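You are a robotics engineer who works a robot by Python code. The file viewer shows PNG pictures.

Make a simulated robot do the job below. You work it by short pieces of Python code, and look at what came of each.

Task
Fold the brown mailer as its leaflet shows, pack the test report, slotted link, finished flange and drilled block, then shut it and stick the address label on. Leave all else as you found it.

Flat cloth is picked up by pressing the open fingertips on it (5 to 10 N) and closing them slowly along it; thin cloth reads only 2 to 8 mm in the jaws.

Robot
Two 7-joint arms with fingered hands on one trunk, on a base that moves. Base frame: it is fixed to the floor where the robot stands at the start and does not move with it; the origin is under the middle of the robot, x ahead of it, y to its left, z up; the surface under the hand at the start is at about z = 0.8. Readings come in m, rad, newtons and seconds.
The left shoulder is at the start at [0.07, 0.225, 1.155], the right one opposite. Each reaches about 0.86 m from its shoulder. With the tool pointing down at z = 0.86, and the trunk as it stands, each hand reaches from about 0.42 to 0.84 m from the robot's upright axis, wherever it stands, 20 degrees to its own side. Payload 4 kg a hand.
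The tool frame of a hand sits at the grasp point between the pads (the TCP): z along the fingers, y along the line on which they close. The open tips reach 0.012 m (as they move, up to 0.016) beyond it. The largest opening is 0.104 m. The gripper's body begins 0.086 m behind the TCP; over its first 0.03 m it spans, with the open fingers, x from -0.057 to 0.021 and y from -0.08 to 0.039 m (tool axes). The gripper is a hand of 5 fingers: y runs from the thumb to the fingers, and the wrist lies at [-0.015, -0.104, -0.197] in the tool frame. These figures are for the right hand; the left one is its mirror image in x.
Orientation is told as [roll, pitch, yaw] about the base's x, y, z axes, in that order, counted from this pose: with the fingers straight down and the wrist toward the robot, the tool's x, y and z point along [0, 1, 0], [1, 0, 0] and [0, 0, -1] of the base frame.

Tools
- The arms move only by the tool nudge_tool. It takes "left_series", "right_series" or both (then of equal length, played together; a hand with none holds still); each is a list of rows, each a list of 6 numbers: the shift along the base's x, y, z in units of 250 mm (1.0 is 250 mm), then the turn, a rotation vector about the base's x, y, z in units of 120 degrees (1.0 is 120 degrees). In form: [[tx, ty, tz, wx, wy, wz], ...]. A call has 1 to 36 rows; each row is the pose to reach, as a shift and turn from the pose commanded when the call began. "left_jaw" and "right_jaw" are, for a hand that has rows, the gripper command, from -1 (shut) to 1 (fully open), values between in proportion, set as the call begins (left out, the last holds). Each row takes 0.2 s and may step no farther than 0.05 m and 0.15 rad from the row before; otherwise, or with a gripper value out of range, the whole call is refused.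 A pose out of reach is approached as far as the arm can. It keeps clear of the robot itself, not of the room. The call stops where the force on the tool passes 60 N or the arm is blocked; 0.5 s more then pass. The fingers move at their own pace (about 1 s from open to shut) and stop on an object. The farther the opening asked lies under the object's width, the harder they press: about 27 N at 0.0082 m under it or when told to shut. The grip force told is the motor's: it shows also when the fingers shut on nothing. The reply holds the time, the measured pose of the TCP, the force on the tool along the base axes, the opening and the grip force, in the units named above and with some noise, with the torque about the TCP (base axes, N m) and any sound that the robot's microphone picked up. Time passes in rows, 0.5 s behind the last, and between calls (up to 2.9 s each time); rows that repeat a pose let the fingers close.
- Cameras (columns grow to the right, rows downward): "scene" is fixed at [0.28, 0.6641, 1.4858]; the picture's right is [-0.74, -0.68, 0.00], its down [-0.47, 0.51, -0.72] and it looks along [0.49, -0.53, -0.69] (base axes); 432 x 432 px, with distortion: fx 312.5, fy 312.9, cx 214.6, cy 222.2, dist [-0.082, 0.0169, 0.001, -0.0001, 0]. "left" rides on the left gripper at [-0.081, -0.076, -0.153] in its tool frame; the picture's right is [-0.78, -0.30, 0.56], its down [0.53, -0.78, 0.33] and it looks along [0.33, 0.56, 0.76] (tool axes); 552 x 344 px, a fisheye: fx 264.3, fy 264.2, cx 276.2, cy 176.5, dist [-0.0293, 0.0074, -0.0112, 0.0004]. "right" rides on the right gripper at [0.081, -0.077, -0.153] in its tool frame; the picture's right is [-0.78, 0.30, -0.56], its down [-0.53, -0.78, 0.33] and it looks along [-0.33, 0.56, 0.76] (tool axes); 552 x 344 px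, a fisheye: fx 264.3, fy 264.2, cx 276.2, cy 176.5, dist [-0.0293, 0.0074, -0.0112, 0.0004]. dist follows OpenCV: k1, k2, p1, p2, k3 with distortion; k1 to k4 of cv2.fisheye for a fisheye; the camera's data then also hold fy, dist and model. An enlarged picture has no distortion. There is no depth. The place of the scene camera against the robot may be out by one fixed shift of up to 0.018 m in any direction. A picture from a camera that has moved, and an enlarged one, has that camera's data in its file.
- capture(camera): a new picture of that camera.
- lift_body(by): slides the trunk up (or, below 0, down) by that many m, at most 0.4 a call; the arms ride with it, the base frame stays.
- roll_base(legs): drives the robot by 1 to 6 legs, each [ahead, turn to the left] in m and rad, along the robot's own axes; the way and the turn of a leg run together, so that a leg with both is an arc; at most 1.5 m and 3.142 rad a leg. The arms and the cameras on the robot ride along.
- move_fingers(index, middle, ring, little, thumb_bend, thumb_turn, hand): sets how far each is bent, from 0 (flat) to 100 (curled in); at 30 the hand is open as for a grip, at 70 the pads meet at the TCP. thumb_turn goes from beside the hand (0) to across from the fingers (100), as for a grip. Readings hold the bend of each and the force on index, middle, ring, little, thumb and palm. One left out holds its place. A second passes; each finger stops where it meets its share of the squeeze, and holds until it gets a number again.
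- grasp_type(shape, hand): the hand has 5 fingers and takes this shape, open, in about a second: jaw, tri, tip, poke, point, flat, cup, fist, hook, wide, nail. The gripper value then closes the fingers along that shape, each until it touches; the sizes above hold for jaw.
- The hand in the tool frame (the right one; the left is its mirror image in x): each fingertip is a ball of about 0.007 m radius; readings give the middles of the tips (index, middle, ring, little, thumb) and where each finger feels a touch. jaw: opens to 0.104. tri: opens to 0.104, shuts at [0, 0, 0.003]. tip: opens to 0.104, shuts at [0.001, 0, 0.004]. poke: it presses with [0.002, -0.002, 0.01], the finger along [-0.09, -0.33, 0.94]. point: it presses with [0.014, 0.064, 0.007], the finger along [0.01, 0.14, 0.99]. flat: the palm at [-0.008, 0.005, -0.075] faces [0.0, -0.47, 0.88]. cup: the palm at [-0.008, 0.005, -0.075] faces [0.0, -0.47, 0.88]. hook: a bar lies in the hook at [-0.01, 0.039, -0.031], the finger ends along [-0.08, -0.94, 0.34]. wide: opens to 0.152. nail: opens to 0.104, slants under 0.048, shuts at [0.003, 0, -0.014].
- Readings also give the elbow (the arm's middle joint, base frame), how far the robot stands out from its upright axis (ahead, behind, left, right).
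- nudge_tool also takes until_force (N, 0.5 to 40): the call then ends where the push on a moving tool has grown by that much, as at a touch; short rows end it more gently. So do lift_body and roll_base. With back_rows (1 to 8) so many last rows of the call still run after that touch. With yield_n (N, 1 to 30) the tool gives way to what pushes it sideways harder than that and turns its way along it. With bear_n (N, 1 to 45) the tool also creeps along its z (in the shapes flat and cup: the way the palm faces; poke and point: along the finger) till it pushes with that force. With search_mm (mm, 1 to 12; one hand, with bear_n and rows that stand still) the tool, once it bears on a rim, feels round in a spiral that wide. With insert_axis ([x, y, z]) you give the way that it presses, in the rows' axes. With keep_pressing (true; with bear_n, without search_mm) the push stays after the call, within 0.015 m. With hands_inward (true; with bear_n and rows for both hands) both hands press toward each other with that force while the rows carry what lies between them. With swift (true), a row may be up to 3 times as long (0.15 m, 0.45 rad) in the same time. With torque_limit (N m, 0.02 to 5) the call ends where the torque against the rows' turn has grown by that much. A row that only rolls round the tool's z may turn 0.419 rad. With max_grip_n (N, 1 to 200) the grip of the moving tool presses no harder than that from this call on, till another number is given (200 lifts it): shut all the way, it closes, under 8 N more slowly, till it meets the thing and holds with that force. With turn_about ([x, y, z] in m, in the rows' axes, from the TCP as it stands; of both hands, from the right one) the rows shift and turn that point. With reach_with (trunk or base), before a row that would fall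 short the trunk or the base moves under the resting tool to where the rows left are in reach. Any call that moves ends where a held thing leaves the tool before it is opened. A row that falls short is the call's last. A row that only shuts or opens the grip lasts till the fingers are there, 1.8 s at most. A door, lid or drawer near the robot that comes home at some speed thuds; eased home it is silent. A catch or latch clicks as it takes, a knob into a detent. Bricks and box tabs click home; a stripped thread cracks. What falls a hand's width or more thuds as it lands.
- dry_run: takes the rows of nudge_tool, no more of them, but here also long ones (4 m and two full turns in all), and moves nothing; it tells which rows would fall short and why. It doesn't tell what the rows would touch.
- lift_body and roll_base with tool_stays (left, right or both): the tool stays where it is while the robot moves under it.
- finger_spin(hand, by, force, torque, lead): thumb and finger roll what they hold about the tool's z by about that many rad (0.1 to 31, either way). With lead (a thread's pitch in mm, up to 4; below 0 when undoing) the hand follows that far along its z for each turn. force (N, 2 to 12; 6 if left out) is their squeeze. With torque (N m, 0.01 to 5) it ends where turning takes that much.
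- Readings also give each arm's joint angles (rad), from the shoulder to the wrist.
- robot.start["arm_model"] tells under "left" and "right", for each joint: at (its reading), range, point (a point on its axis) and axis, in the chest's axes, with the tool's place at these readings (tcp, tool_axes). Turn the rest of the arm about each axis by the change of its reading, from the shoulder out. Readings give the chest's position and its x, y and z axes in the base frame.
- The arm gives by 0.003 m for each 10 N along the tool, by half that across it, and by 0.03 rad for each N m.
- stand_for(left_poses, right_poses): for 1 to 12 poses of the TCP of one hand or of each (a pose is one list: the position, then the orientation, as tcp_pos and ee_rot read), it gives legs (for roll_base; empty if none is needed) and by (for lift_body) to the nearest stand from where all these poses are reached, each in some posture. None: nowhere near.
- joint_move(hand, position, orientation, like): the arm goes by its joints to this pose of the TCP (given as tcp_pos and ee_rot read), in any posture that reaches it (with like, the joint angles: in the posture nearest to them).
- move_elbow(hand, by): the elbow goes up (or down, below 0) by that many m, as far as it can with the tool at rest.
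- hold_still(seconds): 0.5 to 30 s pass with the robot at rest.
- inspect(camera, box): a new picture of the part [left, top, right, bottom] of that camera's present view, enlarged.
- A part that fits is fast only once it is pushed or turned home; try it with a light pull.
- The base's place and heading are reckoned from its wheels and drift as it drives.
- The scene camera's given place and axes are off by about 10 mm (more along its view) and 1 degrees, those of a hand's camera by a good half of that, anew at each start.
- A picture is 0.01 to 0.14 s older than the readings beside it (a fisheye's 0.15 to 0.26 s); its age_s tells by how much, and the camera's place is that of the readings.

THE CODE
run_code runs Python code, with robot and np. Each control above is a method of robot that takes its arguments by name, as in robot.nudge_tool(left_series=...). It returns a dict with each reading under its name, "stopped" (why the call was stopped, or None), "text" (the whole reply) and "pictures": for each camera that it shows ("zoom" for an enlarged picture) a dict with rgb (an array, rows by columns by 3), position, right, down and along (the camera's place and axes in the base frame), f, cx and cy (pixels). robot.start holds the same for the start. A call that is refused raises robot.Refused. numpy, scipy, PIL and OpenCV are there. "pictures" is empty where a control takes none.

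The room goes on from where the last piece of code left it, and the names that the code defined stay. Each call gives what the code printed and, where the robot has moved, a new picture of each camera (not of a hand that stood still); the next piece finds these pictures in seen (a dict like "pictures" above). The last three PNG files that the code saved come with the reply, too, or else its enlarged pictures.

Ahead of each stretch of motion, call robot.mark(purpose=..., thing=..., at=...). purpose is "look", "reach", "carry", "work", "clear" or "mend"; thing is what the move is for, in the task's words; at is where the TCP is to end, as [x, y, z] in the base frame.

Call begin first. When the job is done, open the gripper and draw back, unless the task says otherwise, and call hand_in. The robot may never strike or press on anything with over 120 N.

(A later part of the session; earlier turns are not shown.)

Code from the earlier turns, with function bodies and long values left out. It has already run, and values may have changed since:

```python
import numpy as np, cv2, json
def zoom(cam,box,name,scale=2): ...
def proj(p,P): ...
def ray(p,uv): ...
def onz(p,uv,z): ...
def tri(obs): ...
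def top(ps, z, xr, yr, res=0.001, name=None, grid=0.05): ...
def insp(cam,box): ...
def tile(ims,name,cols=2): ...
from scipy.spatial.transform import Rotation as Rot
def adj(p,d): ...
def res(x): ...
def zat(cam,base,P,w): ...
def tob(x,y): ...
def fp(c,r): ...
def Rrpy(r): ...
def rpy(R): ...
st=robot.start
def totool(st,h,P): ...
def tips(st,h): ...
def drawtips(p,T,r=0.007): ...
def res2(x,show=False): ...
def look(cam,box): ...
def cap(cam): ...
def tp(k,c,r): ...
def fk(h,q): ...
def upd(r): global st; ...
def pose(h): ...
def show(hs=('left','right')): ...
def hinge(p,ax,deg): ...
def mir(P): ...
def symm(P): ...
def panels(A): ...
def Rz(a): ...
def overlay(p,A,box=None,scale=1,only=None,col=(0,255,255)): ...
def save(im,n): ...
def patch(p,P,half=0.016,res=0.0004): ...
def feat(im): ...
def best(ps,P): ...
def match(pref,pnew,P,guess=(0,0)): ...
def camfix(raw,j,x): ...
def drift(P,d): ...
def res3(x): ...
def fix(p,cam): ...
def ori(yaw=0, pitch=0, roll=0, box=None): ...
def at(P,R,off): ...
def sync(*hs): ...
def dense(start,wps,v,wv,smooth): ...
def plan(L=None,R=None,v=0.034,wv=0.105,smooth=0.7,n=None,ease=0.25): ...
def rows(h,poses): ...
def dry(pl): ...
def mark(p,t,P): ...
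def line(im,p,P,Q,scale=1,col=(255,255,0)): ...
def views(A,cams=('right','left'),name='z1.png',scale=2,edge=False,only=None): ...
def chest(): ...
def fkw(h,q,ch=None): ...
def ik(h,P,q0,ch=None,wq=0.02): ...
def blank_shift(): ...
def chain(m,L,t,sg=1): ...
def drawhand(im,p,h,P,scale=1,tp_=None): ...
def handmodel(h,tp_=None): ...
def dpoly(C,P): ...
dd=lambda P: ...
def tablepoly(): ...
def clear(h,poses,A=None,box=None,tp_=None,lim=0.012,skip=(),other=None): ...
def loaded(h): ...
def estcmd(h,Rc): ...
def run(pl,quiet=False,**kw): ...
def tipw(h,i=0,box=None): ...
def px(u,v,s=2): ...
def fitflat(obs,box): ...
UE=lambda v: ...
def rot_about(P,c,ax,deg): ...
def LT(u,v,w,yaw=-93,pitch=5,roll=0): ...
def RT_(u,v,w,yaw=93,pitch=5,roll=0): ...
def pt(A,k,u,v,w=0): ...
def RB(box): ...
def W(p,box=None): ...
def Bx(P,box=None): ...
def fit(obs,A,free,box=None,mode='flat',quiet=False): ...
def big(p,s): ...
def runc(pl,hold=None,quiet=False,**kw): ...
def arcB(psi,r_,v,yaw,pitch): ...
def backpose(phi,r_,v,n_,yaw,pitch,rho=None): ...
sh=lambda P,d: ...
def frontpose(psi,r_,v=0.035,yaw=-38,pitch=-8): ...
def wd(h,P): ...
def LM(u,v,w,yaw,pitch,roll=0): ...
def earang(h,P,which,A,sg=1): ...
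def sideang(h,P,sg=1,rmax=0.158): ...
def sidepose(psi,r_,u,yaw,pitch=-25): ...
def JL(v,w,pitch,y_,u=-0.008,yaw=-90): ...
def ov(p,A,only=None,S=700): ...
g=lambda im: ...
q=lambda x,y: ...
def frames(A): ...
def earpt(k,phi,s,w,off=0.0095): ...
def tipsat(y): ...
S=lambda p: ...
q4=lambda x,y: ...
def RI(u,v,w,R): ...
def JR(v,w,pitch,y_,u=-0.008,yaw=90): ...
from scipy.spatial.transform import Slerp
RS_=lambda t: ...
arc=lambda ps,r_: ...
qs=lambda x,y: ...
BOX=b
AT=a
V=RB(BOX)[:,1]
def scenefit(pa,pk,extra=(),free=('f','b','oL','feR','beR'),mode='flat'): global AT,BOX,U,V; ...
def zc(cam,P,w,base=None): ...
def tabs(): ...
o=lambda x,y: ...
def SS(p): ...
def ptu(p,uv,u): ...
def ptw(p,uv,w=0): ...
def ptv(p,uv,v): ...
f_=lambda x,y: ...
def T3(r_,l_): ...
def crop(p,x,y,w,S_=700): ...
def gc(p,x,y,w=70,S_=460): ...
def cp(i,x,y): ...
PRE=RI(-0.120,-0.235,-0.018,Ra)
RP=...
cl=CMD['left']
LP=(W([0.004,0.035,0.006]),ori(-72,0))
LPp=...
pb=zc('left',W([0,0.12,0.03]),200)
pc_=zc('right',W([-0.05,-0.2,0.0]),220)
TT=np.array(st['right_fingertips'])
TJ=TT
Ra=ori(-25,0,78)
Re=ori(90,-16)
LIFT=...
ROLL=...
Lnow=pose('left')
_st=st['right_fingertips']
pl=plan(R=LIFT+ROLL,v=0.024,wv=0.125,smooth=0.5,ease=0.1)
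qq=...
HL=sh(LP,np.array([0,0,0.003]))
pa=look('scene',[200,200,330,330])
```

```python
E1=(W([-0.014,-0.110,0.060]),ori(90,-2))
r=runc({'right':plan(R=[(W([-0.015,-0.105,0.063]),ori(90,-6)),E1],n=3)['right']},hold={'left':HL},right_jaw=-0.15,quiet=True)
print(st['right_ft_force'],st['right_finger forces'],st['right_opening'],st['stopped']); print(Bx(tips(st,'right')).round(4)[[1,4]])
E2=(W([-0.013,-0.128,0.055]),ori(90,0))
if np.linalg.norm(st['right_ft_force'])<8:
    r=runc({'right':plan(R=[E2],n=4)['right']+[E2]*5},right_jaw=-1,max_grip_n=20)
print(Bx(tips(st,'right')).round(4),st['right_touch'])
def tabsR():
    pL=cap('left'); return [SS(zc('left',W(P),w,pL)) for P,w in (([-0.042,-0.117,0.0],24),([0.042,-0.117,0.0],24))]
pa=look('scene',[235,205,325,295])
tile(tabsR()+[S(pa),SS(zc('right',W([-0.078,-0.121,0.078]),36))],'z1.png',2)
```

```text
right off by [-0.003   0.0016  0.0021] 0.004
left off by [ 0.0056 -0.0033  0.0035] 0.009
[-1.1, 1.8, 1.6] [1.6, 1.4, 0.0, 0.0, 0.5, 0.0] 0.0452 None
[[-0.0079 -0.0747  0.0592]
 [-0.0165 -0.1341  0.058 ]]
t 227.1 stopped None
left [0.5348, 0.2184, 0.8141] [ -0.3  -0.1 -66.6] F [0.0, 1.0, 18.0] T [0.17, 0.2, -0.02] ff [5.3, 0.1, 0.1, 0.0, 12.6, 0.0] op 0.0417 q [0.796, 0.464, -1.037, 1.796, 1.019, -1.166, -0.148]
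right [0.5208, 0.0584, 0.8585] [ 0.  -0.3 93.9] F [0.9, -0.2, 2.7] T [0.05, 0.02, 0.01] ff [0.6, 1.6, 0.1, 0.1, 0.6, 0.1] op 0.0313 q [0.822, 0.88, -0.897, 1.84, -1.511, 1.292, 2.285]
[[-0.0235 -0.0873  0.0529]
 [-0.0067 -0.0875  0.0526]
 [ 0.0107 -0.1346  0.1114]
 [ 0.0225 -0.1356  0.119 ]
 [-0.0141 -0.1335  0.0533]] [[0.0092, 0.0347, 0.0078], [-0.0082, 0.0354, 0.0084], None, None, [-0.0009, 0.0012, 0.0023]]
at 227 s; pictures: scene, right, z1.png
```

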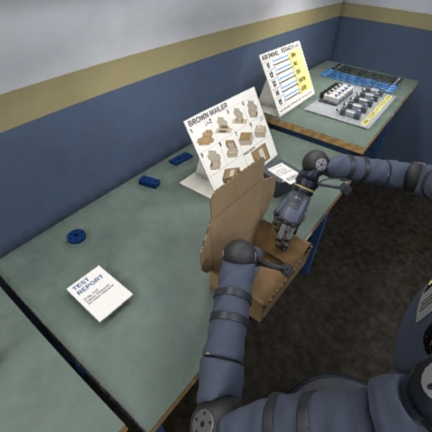

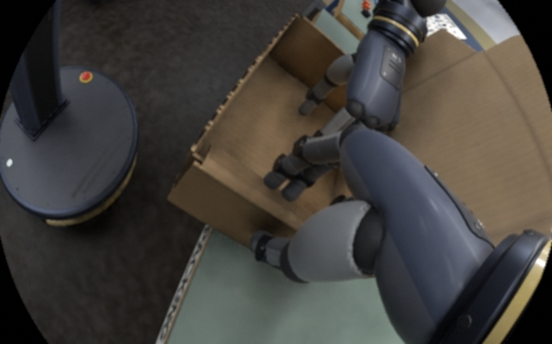

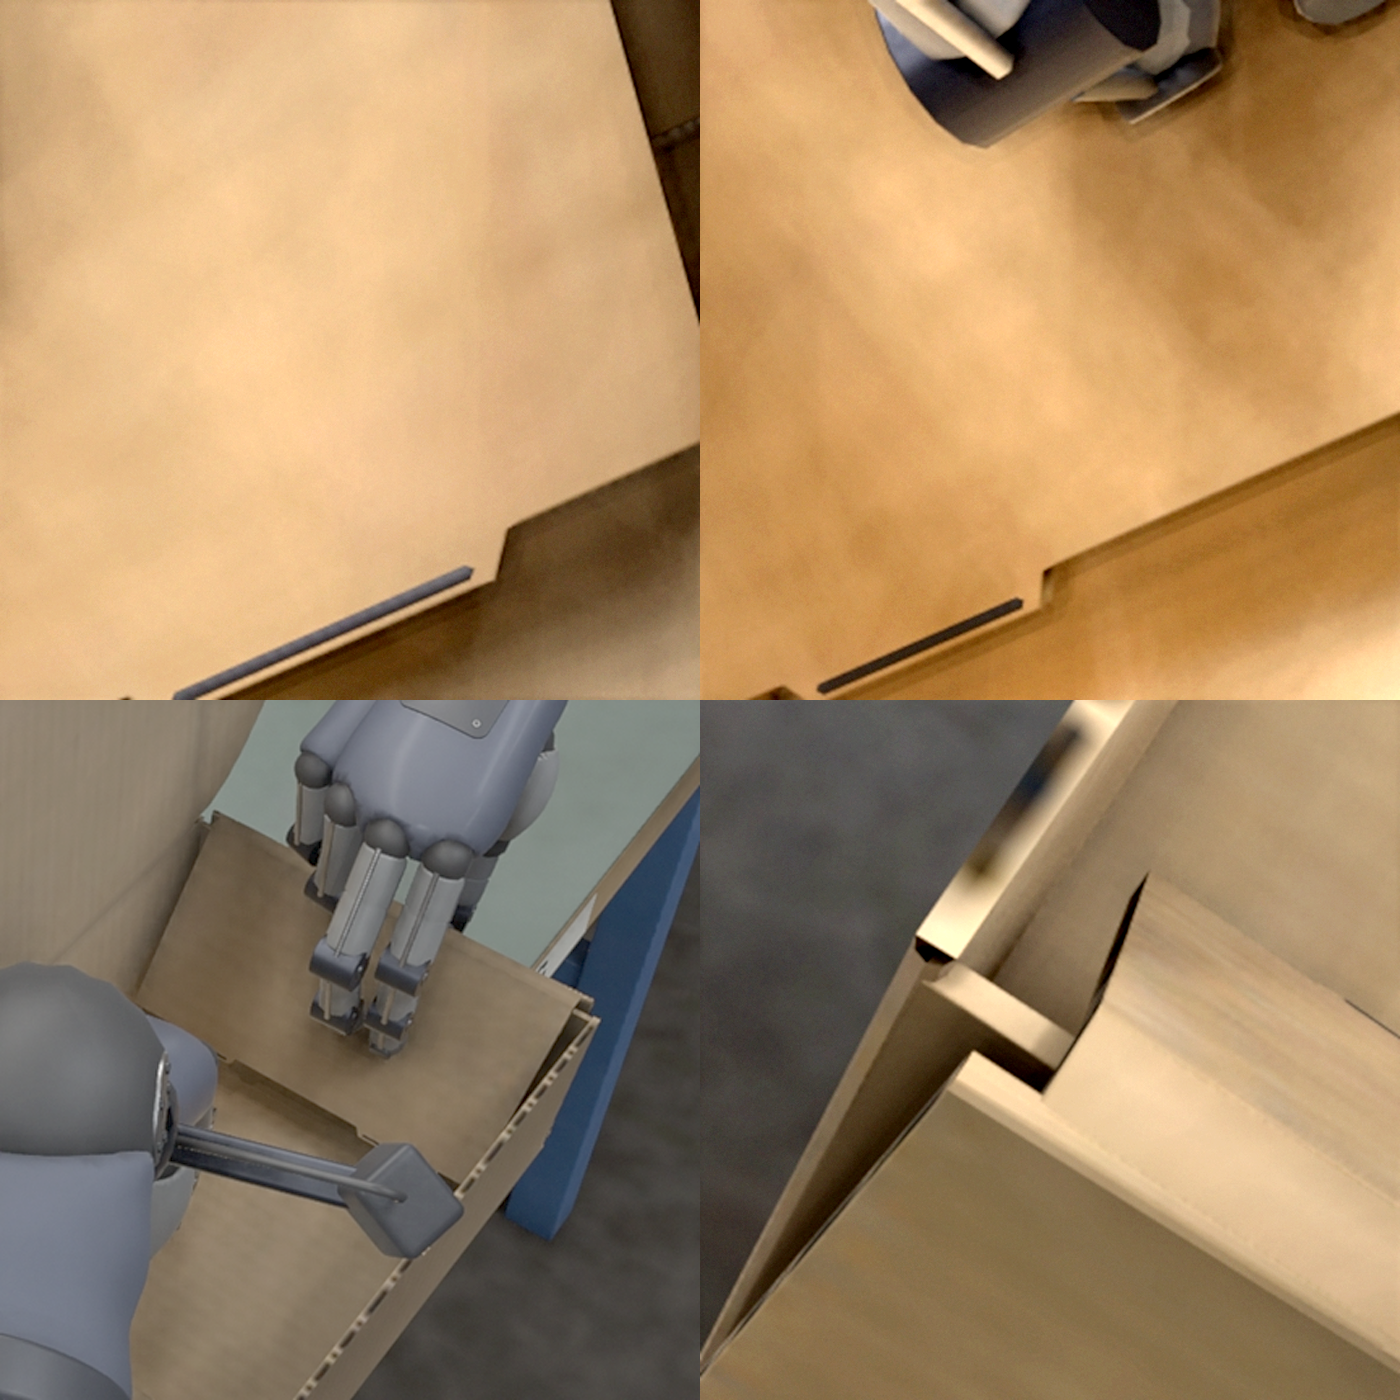

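```python
r=runc({'right':[E2]*7},right_jaw=-1,max_grip_n=200)
print(Bx(tips(st,'right')).round(4),st['right_touch'],st['right_gripper_force'])
pa=look('scene',[235,205,325,295])
tile(tabsR()+[S(pa),SS(zc('right',W([-0.078,-0.121,0.078]),36))],'z1.png',2)
```

```text
t 229.0 stopped None
left [0.535, 0.2179, 0.814] [ -0.1   0.1 -66.5] F [-0.8, 2.5, 18.7] T [0.3, 0.26, 0.01] ff [3.8, 0.1, 0.1, 0.0, 14.5, 0.0] op 0.0419 q [0.798, 0.464, -1.038, 1.796, 1.019, -1.168, -0.147]
right [0.5214, 0.0554, 0.8575] [ 0.1  0.3 93.7] F [-1.0, -7.4, 1.0] T [0.0, -0.01, 0.0] ff [3.6, 4.1, 0.0, 0.0, 16.0, 0.0] op 0.015 q [0.822, 0.881, -0.899, 1.84, -1.517, 1.295, 2.288]
[[-0.022  -0.1004  0.052 ]
 [-0.0052 -0.1013  0.0522]
 [ 0.0105 -0.1341  0.1183]
 [ 0.0233 -0.1365  0.1242]
 [-0.0142 -0.129   0.0543]] [[0.0075, 0.0264, 0.0054], [-0.0096, 0.0242, 0.0049], None, None, [0.0, 0.0062, 0.0018]] 19.0
at 229 s; pictures: scene, right, z1.png
```

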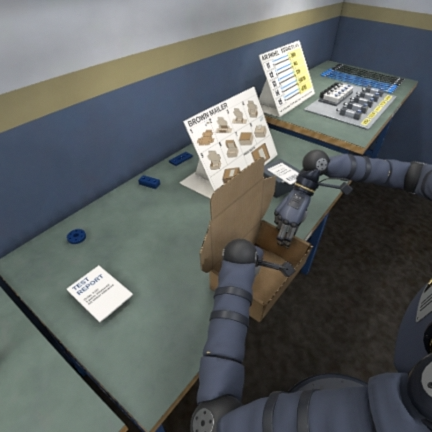

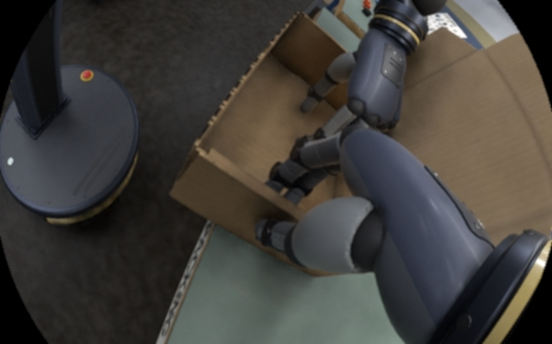

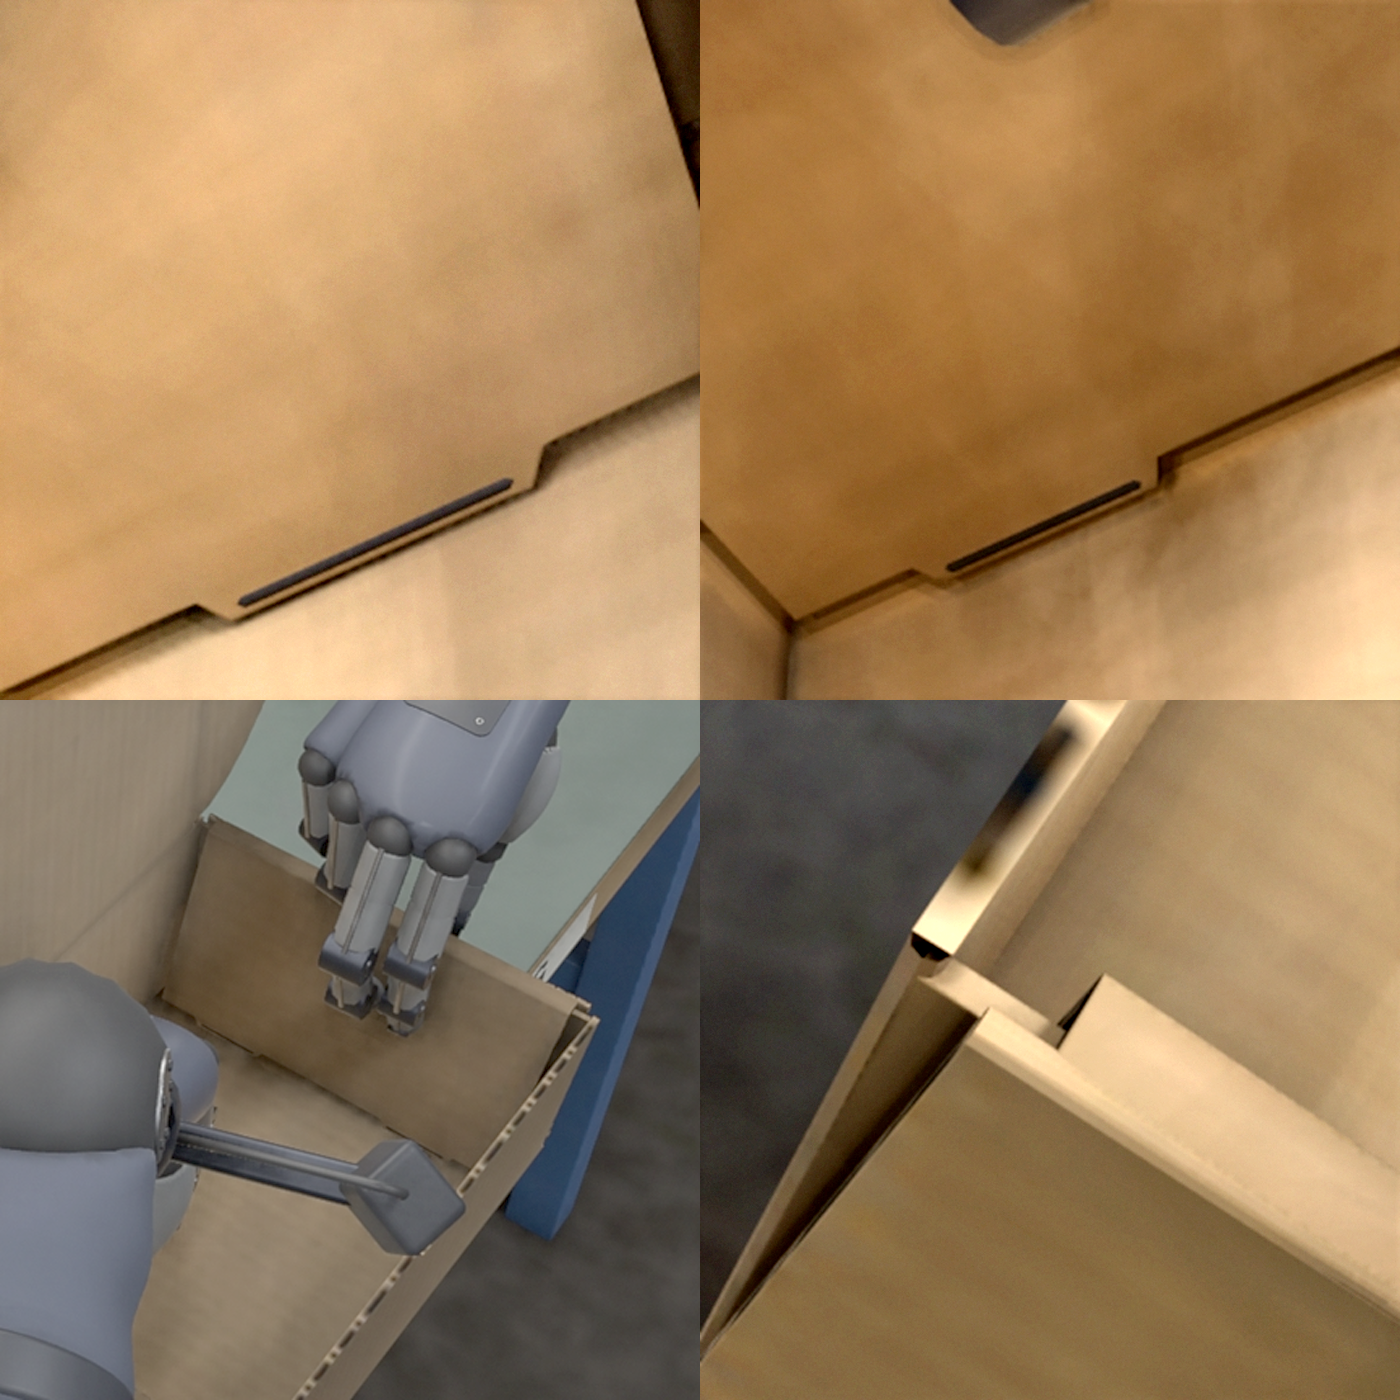

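```python
E3=(W([-0.013,-0.135,0.054]),ori(90,0))
r=runc({'right':plan(R=[E3],n=2)['right']+[E3]*3})
print(Bx(tips(st,'right')).round(4),st['right_touch'],st['right_gripper_force'])
pa=look('scene',[235,205,325,295])
tile(tabsR()+[S(pa),SS(zc('right',W([-0.078,-0.121,0.078]),36))],'z1.png',2)
```

```text
right off by [-0.0022  0.002   0.0018] 0.006
t 231.1 stopped None
left [0.5349, 0.218, 0.8142] [ -0.2  -0.1 -66.6] F [-1.2, 1.0, 18.7] T [0.22, 0.15, -0.04] ff [3.0, 3.7, 0.1, 0.0, 11.2, 0.0] op 0.042 q [0.796, 0.464, -1.037, 1.798, 1.018, -1.164, -0.148]
right [0.5208, 0.0523, 0.8574] [-0.1 -0.3 93.8] F [1.9, 0.2, 2.2] T [0.11, 0.02, -0.07] ff [11.5, 10.8, 0.0, 0.0, 22.4, 0.0] op 0.016 q [0.813, 0.895, -0.892, 1.84, -1.503, 1.288, 2.271]
[[-0.0236 -0.1033  0.0523]
 [-0.0071 -0.1032  0.0532]
 [ 0.0099 -0.1379  0.1213]
 [ 0.0205 -0.1397  0.1258]
 [-0.015  -0.1295  0.054 ]] [[0.0089, 0.0265, 0.0048], [-0.0079, 0.0256, 0.0041], None, None, [-0.0005, 0.0068, 0.0022]] 26.8
at 231 s; pictures: scene, right, z1.png
```

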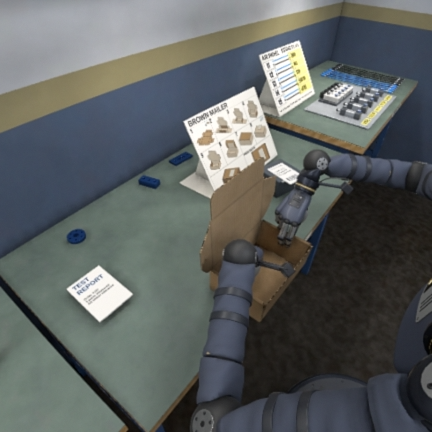

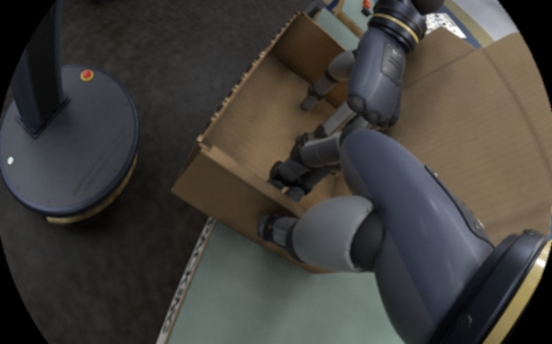

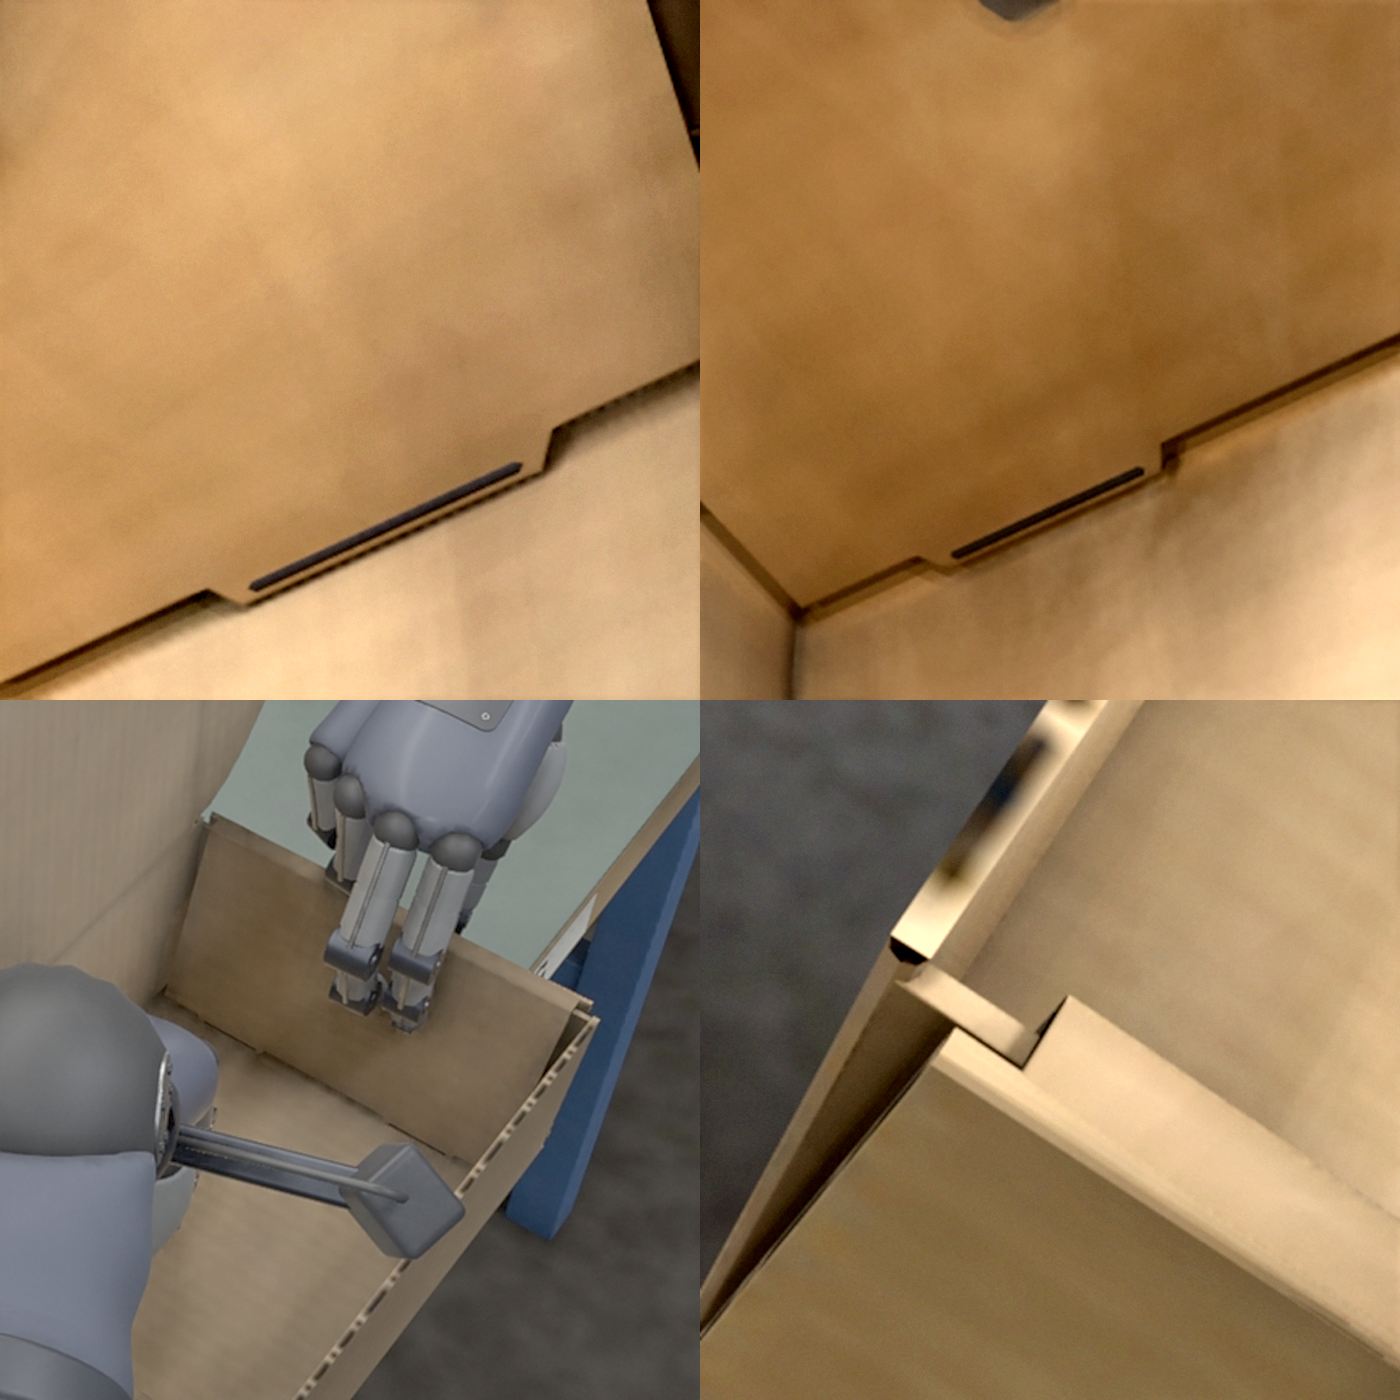

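```python
pL=cap('left'); zA=zc('left',W([-0.042,-0.110,0.0]),24,pL); zB=zc('left',W([0.05,-0.110,0.0]),24,pL); zS=zc('scene',W([-0.02,-0.11,0.02]),72); zS2=zc('scene',W([0.03,-0.11,0.04]),72)
tile([SS(zA),SS(zB),SS(zS),SS(zS2)],'z1.png',2)
print(Bx(zA['position']),Bx(zS['position']))
```

```text
[-0.09402503  0.07395367  0.17100137] [-0.23229892  0.50869899  0.70757356]
at 231 s; pictures: z1.png
```

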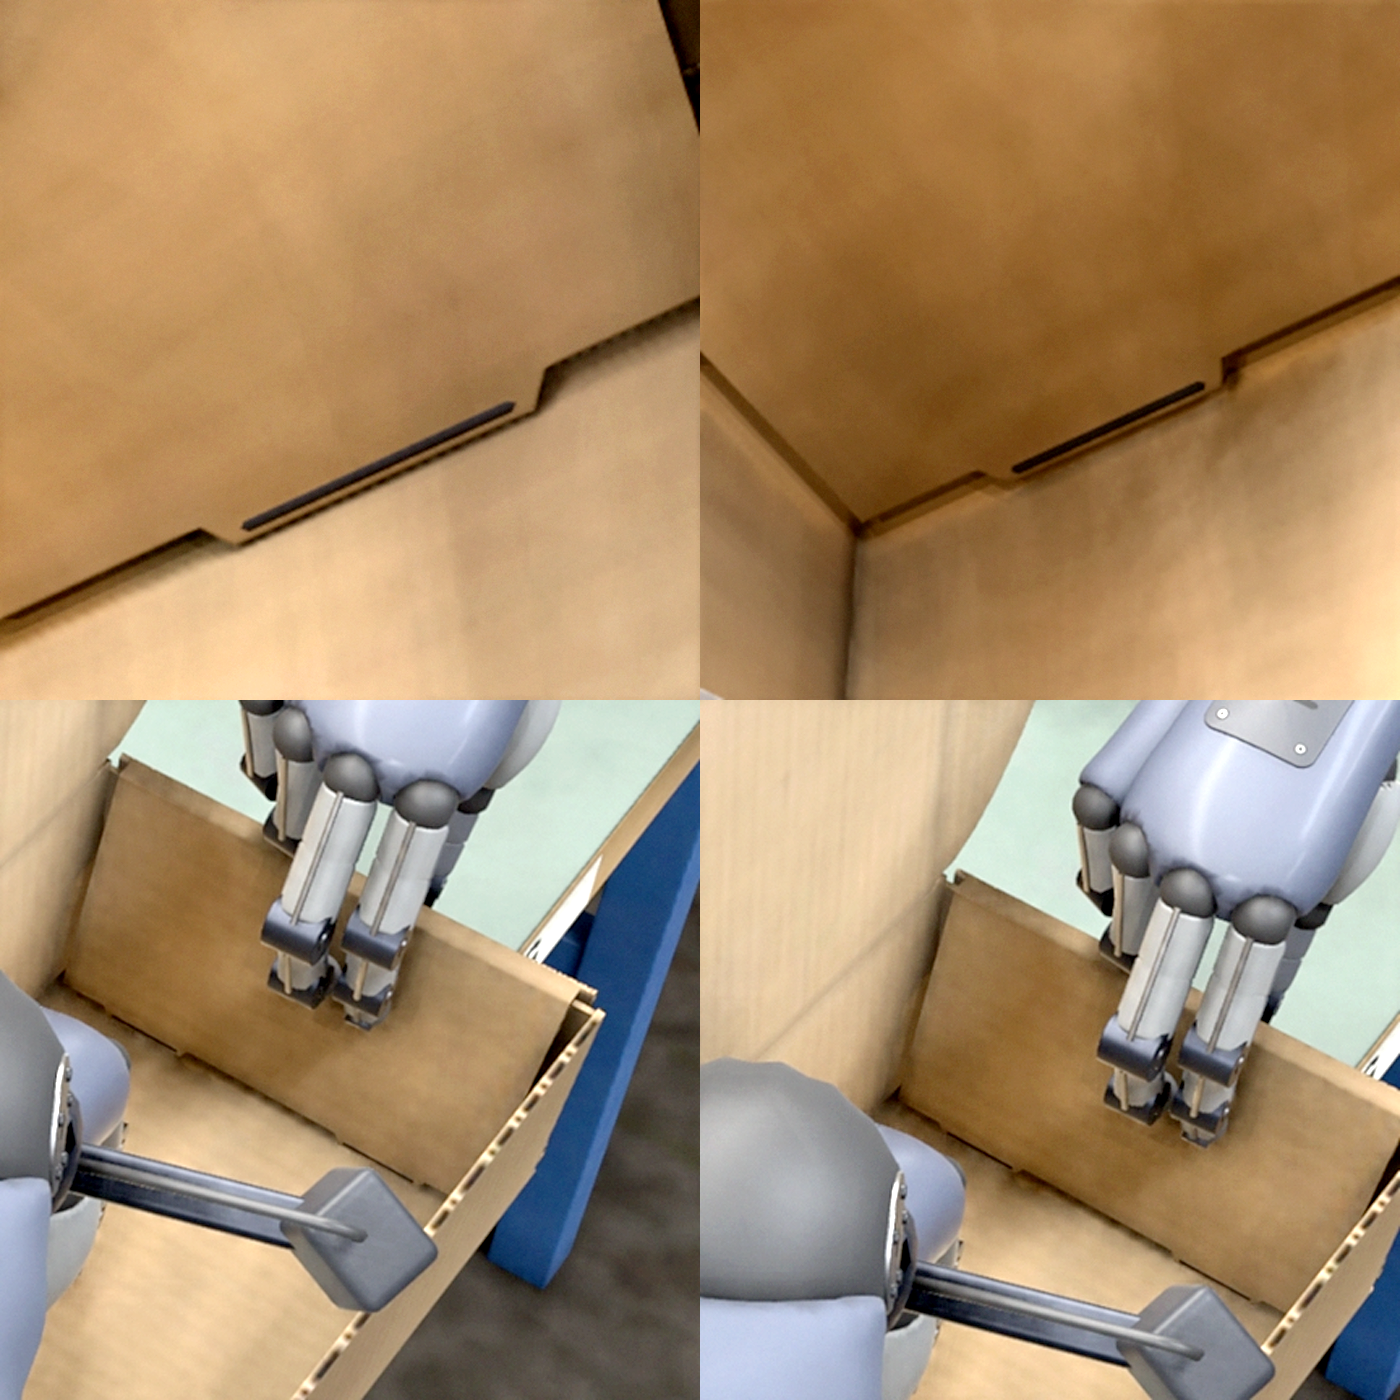

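```python
print('crease',ptw(zB,q(158,560)).round(4),ptw(zB,q(148,695)).round(4))
print('wall back corner',ptw(zB,q(166,524)).round(4))
print('far tab roots',ptw(zB,q(280,472)).round(4),ptw(zB,q(524,357)).round(4),'tips',ptw(zB,q(308,487)).round(4),ptw(zB,q(521,387)).round(4))
print('near tab roots',ptw(zA,q(201,529)).round(4),ptw(zA,q(548,367)).round(4),'tips',ptw(zA,q(238,545)).round(4),ptw(zA,q(536,410)).round(4))
zC=zc('left',W([-0.07,-0.11,0.04]),110,pL); save(SS(zC),'z1.png')
```

```text
crease [ 0.0771 -0.0951  0.    ] [ 0.0772 -0.0779  0.    ]
wall back corner [ 0.0762 -0.0995  0.    ]
far tab roots [ 0.0599 -0.0994  0.    ] [ 0.028  -0.0996  0.    ] tips [ 0.0559 -0.0957  0.    ] [ 0.0284 -0.096   0.    ]
near tab roots [-0.0263 -0.0993  0.    ] [-0.0584 -0.0994  0.    ] tips [-0.0296 -0.0956  0.    ] [-0.0569 -0.0955  0.    ]
at 231 s; pictures: z1.png
```

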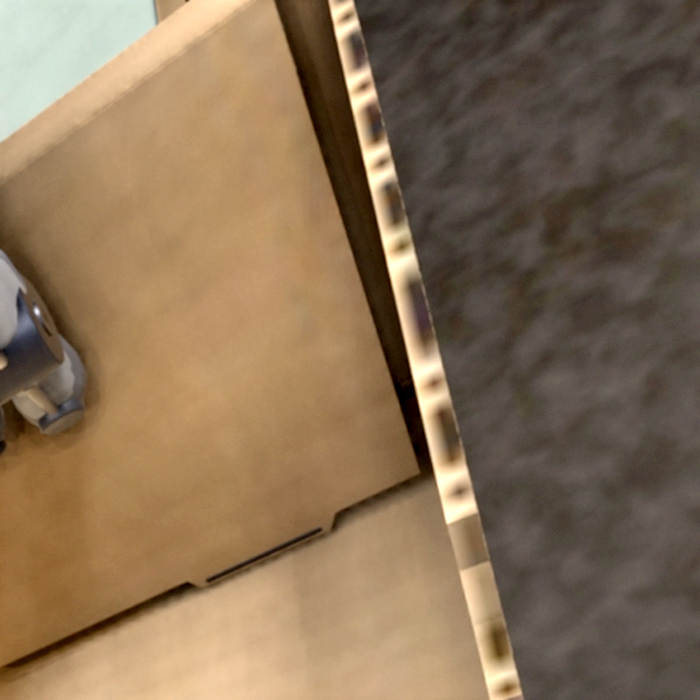

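```python
pcen=E3[0]+E3[1]@np.array([0,0.016,0.004])
E4=at(pcen-0.001*V,ori(90,-16),[0,0.016,0.004])
r=runc({'right':plan(R=[E4],n=4)['right']+[E4]*2})
print(Bx(tips(st,'right')).round(4),st['right_touch'],st['right_gripper_force'])
pa=look('scene',[235,205,325,295])
tile(tabsR()+[S(pa),SS(zc('right',W([-0.078,-0.121,0.078]),36))],'z1.png',2)
```

```text
t 232.3 stopped None
left [0.5349, 0.218, 0.8142] [ -0.2  -0.2 -66.6] F [-0.5, 0.0, 17.5] T [0.14, 0.12, -0.04] ff [2.8, 3.8, 0.1, 0.0, 11.3, 0.0] op 0.042 q [0.796, 0.464, -1.037, 1.798, 1.018, -1.164, -0.148]
right [0.5206, 0.0494, 0.8517] [ -0.2 -16.   93.7] F [-0.1, -0.7, 1.1] T [-0.16, -0.02, -0.02] ff [11.3, 10.8, 0.0, 0.0, 23.8, 0.0] op 0.0161 q [0.649, 0.939, -0.77, 1.751, -1.239, 1.178, 1.99]
[[-0.025  -0.1056  0.0545]
 [-0.0061 -0.1057  0.0545]
 [ 0.0097 -0.1579  0.1119]
 [ 0.0216 -0.1606  0.1175]
 [-0.0154 -0.1299  0.0503]] [[0.0087, 0.0271, 0.004], [-0.0088, 0.0267, 0.0042], None, None, [-0.0003, 0.011, 0.0019]] 26.8
at 233 s; pictures: scene, right, z1.png
```

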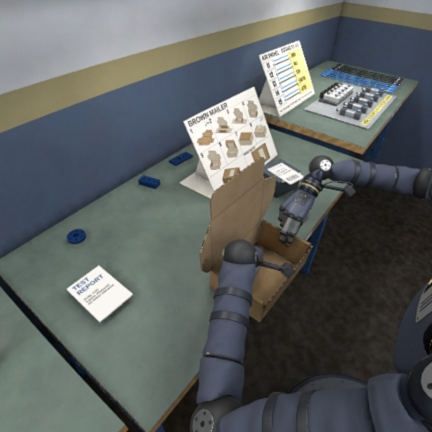

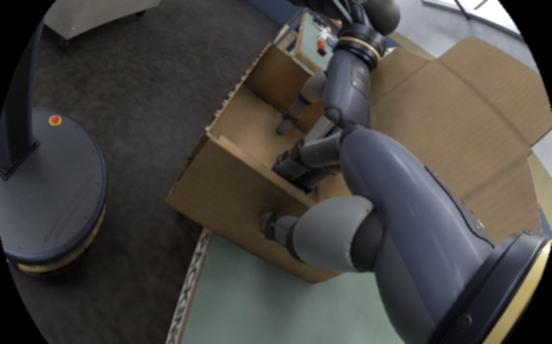

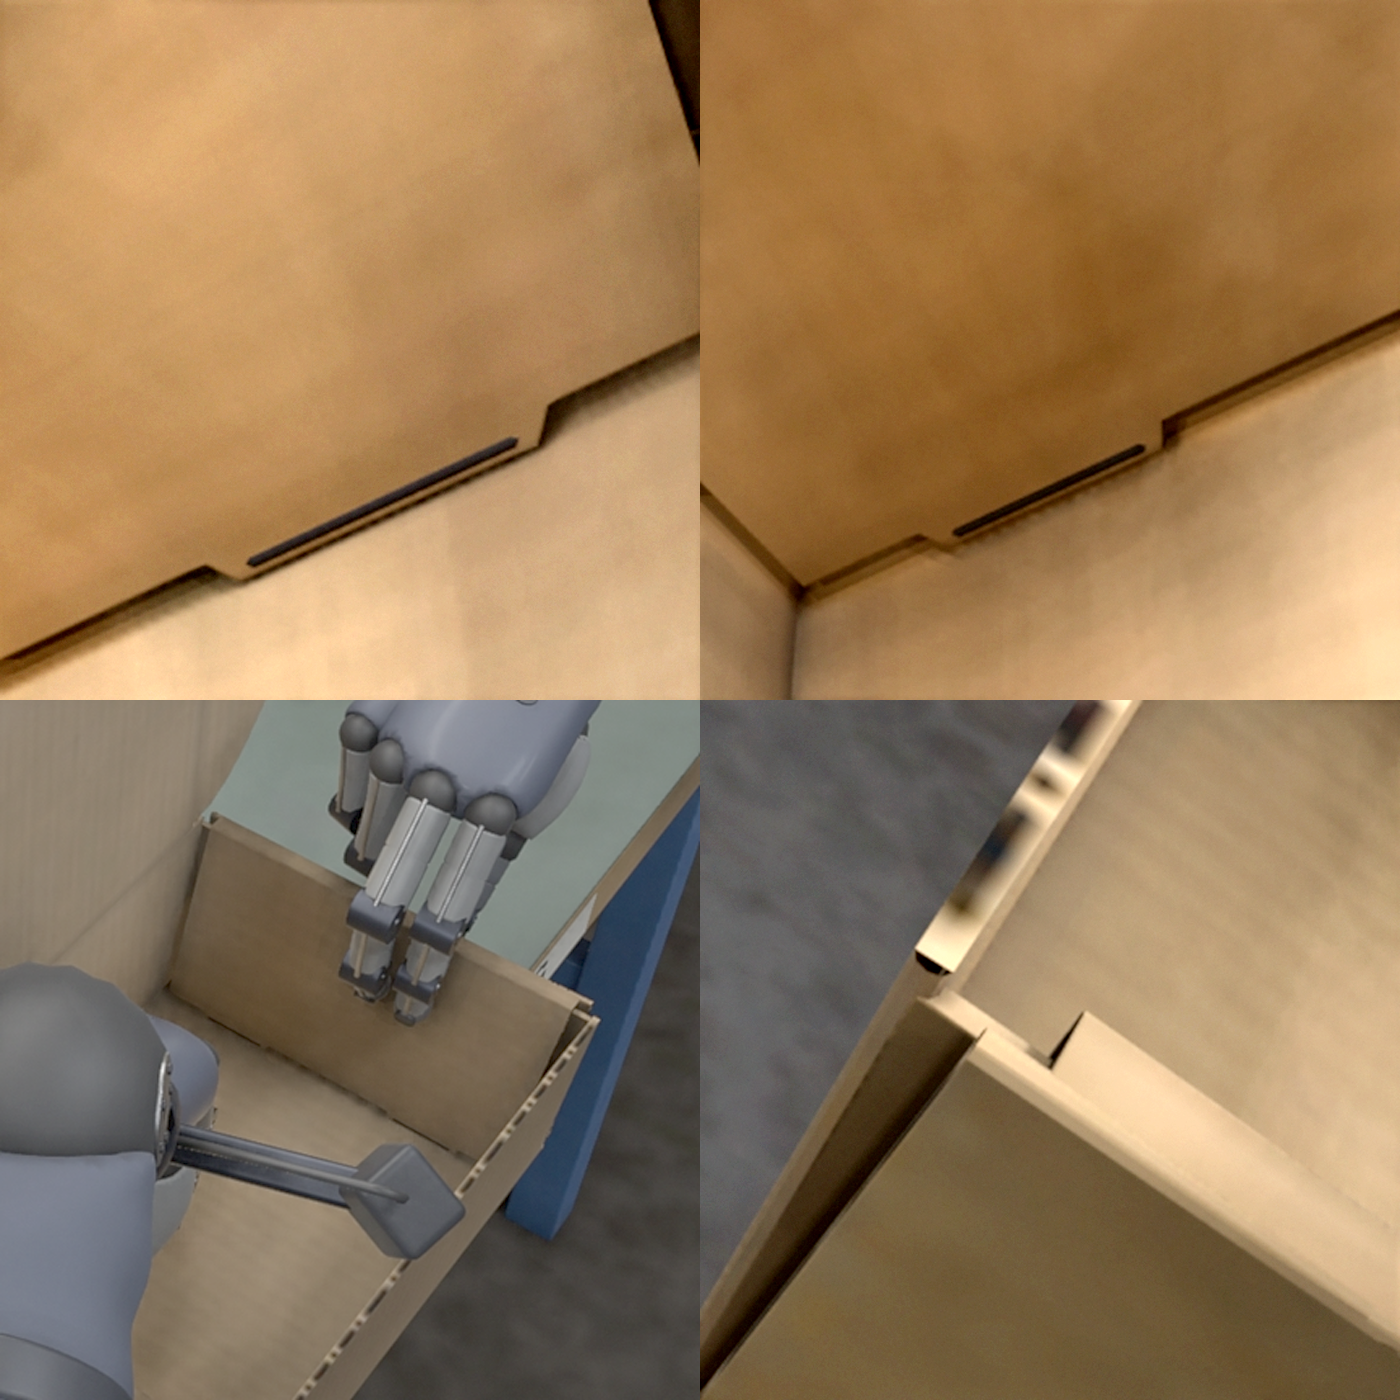

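```python
pL=cap('left'); zA2=zc('left',W([-0.042,-0.110,0.0]),24,pL); zB2=zc('left',W([0.05,-0.110,0.0]),24,pL); zT=zc('left',W([-0.075,-0.12,0.078]),24,pL); zT2=zc('left',W([0.075,-0.12,0.078]),24,pL)
tile([SS(zA2),SS(zB2),SS(zT),SS(zT2)],'z1.png',2)
```

```text
at 233 s; pictures: z1.png
```

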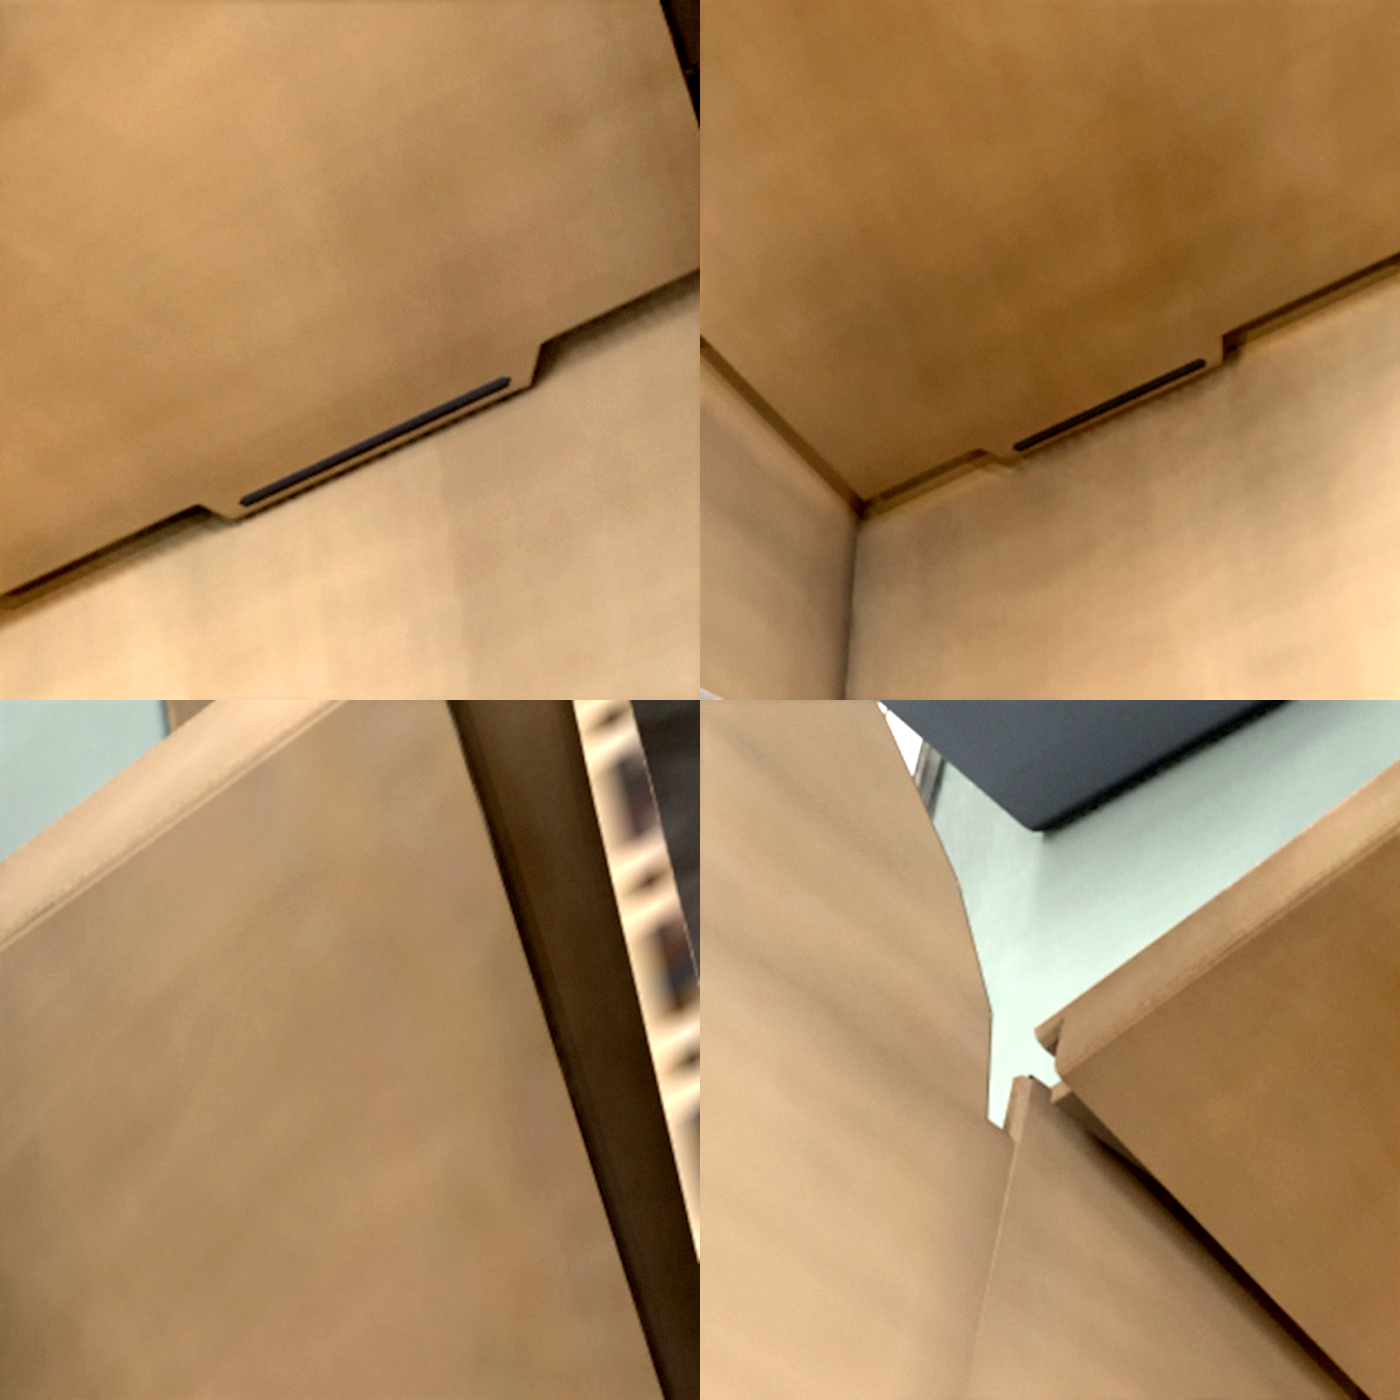

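```python
Tc=np.array(st['right_fingertips']); print(Tc)
C,r_,nm=handmodel('right',Tc)
pcT=np.array([0,0.016,0.004])
for ro in (0,20,30,40,50):
  for pi_ in (0,-15):
    R=Rot.from_rotvec(V*np.radians(-ro)).as_matrix()@ori(90,pi_)
    Q=(C-pcT)@R.T@RB(BOX)   # box axes, relative to pinch centre
    dv=np.maximum(np.abs(Q[:,1])-0.006,0); m=(dv<r_)&np.array([n_ not in('index3','middle3','thumb3','cam') for n_ in nm])
    hgt=Q[m,2]-np.sqrt(r_[m]**2-dv[m]**2); j=np.where(m)[0][hgt.argmin()]
    tq=(Tc-pcT)@R.T@RB(BOX); w0=0.085-hgt.min()
    print(ro,pi_,nm[j],'centre w',round(w0,3),'index w',round(w0+tq[0,2],3),'middle w',round(w0+tq[1,2],3),'thumb',round(w0+tq[4,2],3),'wrist',(np.array([-0.015,-0.104,-0.197])-pcT)@R.T@RB(BOX))
```

```text
[[ 0.0096  0.0302  0.004 ]
 [-0.0093  0.0301  0.0041]
 [-0.0255 -0.0042 -0.0654]
 [-0.0374 -0.0052 -0.0715]
 [ 0.      0.0057  0.0014]]
0 0 ring1 centre w 0.051 index w 0.051 middle w 0.051 thumb 0.054 wrist [ 0.015 -0.12   0.201]
0 -15 ring1 centre w 0.052 index w 0.055 middle w 0.055 thumb 0.051 wrist [ 0.015      -0.16793373  0.16309281]
20 0 ring1 centre w 0.045 index w 0.042 middle w 0.048 thumb 0.048 wrist [-0.05465066 -0.12        0.19400852]
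20 -15 index1 centre w 0.049 index w 0.049 middle w 0.055 thumb 0.048 wrist [-0.04168564 -0.16793373  0.15838741]
30 0 ring1 centre w 0.044 index w 0.039 middle w 0.049 thumb 0.046 wrist [-0.08750962 -0.12        0.18157111]
30 -15 index1 centre w 0.054 index w 0.052 middle w 0.062 thumb 0.054 wrist [-0.06855602 -0.16793373  0.14874251]
40 0 ring1 centre w 0.045 index w 0.039 middle w 0.051 thumb 0.047 wrist [-0.11770964 -0.12        0.16361675]
40 -15 index1 centre w 0.06 index w 0.057 middle w 0.069 thumb 0.06 wrist [-0.09334337 -0.16793373  0.13457815]
50 0 index1 centre w 0.053 index w 0.046 middle w 0.06 thumb 0.055 wrist [-0.14433312 -0.12        0.14069098]
50 -15 index1 centre w 0.068 index w 0.063 middle w 0.077 thumb 0.068 wrist [-0.11529452 -0.16793373  0.1163247 ]
at 233 s; pictures: none, as the robot has not moved
```

```python
F1=(W([-0.012,-0.098,0.082]),ori(88,0))
pl=plan(R=[(W([-0.013,-0.118,0.062]),ori(89,-8)),F1],n=4)
mark('mend','right inner wall of the mailer',F1[0])
r=runc(pl,right_jaw=0.8,quiet=True); print(st['right_ft_force'],st['right_finger forces'])
r=upd(robot.grasp_type(shape='jaw',hand='right')); print(st['right_finger forces'],st['right_bend'])
F2=(W([-0.010,-0.118,0.026]),ori(90,0))
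pl=plan(R=[(W([-0.011,-0.108,0.058]),ori(90,0)),F2],n=5)
Tj=np.array(st['right_fingertips']); Tj[:4,1]=0.03; Tj[4,1]=-0.03
print(clear('right',pl['right'],AT,tp_=Tj,lim=0.012,skip=('iR',),other=[pose('left')]))
pa=look('scene',[235,205,325,295]); save(S(pa),'z1.png')
```

```text
[-0.3, 0.0, -0.3] [0.1, 0.0, 0.0, 0.0, 0.1, 0.0]
[0.0, 0.1, 0.0, 0.1, 0.1, 0.0] [31.0, 30.0, 37.0, 38.0, 32.0, 97.0]
{'feR': (np.float64(3.5), 'thumb3', 0), 'oR': (np.float64(-1.6), 'thumb3', 0), 'sR': (np.float64(1.1), 'thumb3', 0), 'hand': (np.float64(38.5), 'middle2-index1', 0)}
at 235 s; pictures: scene, right, z1.png
```

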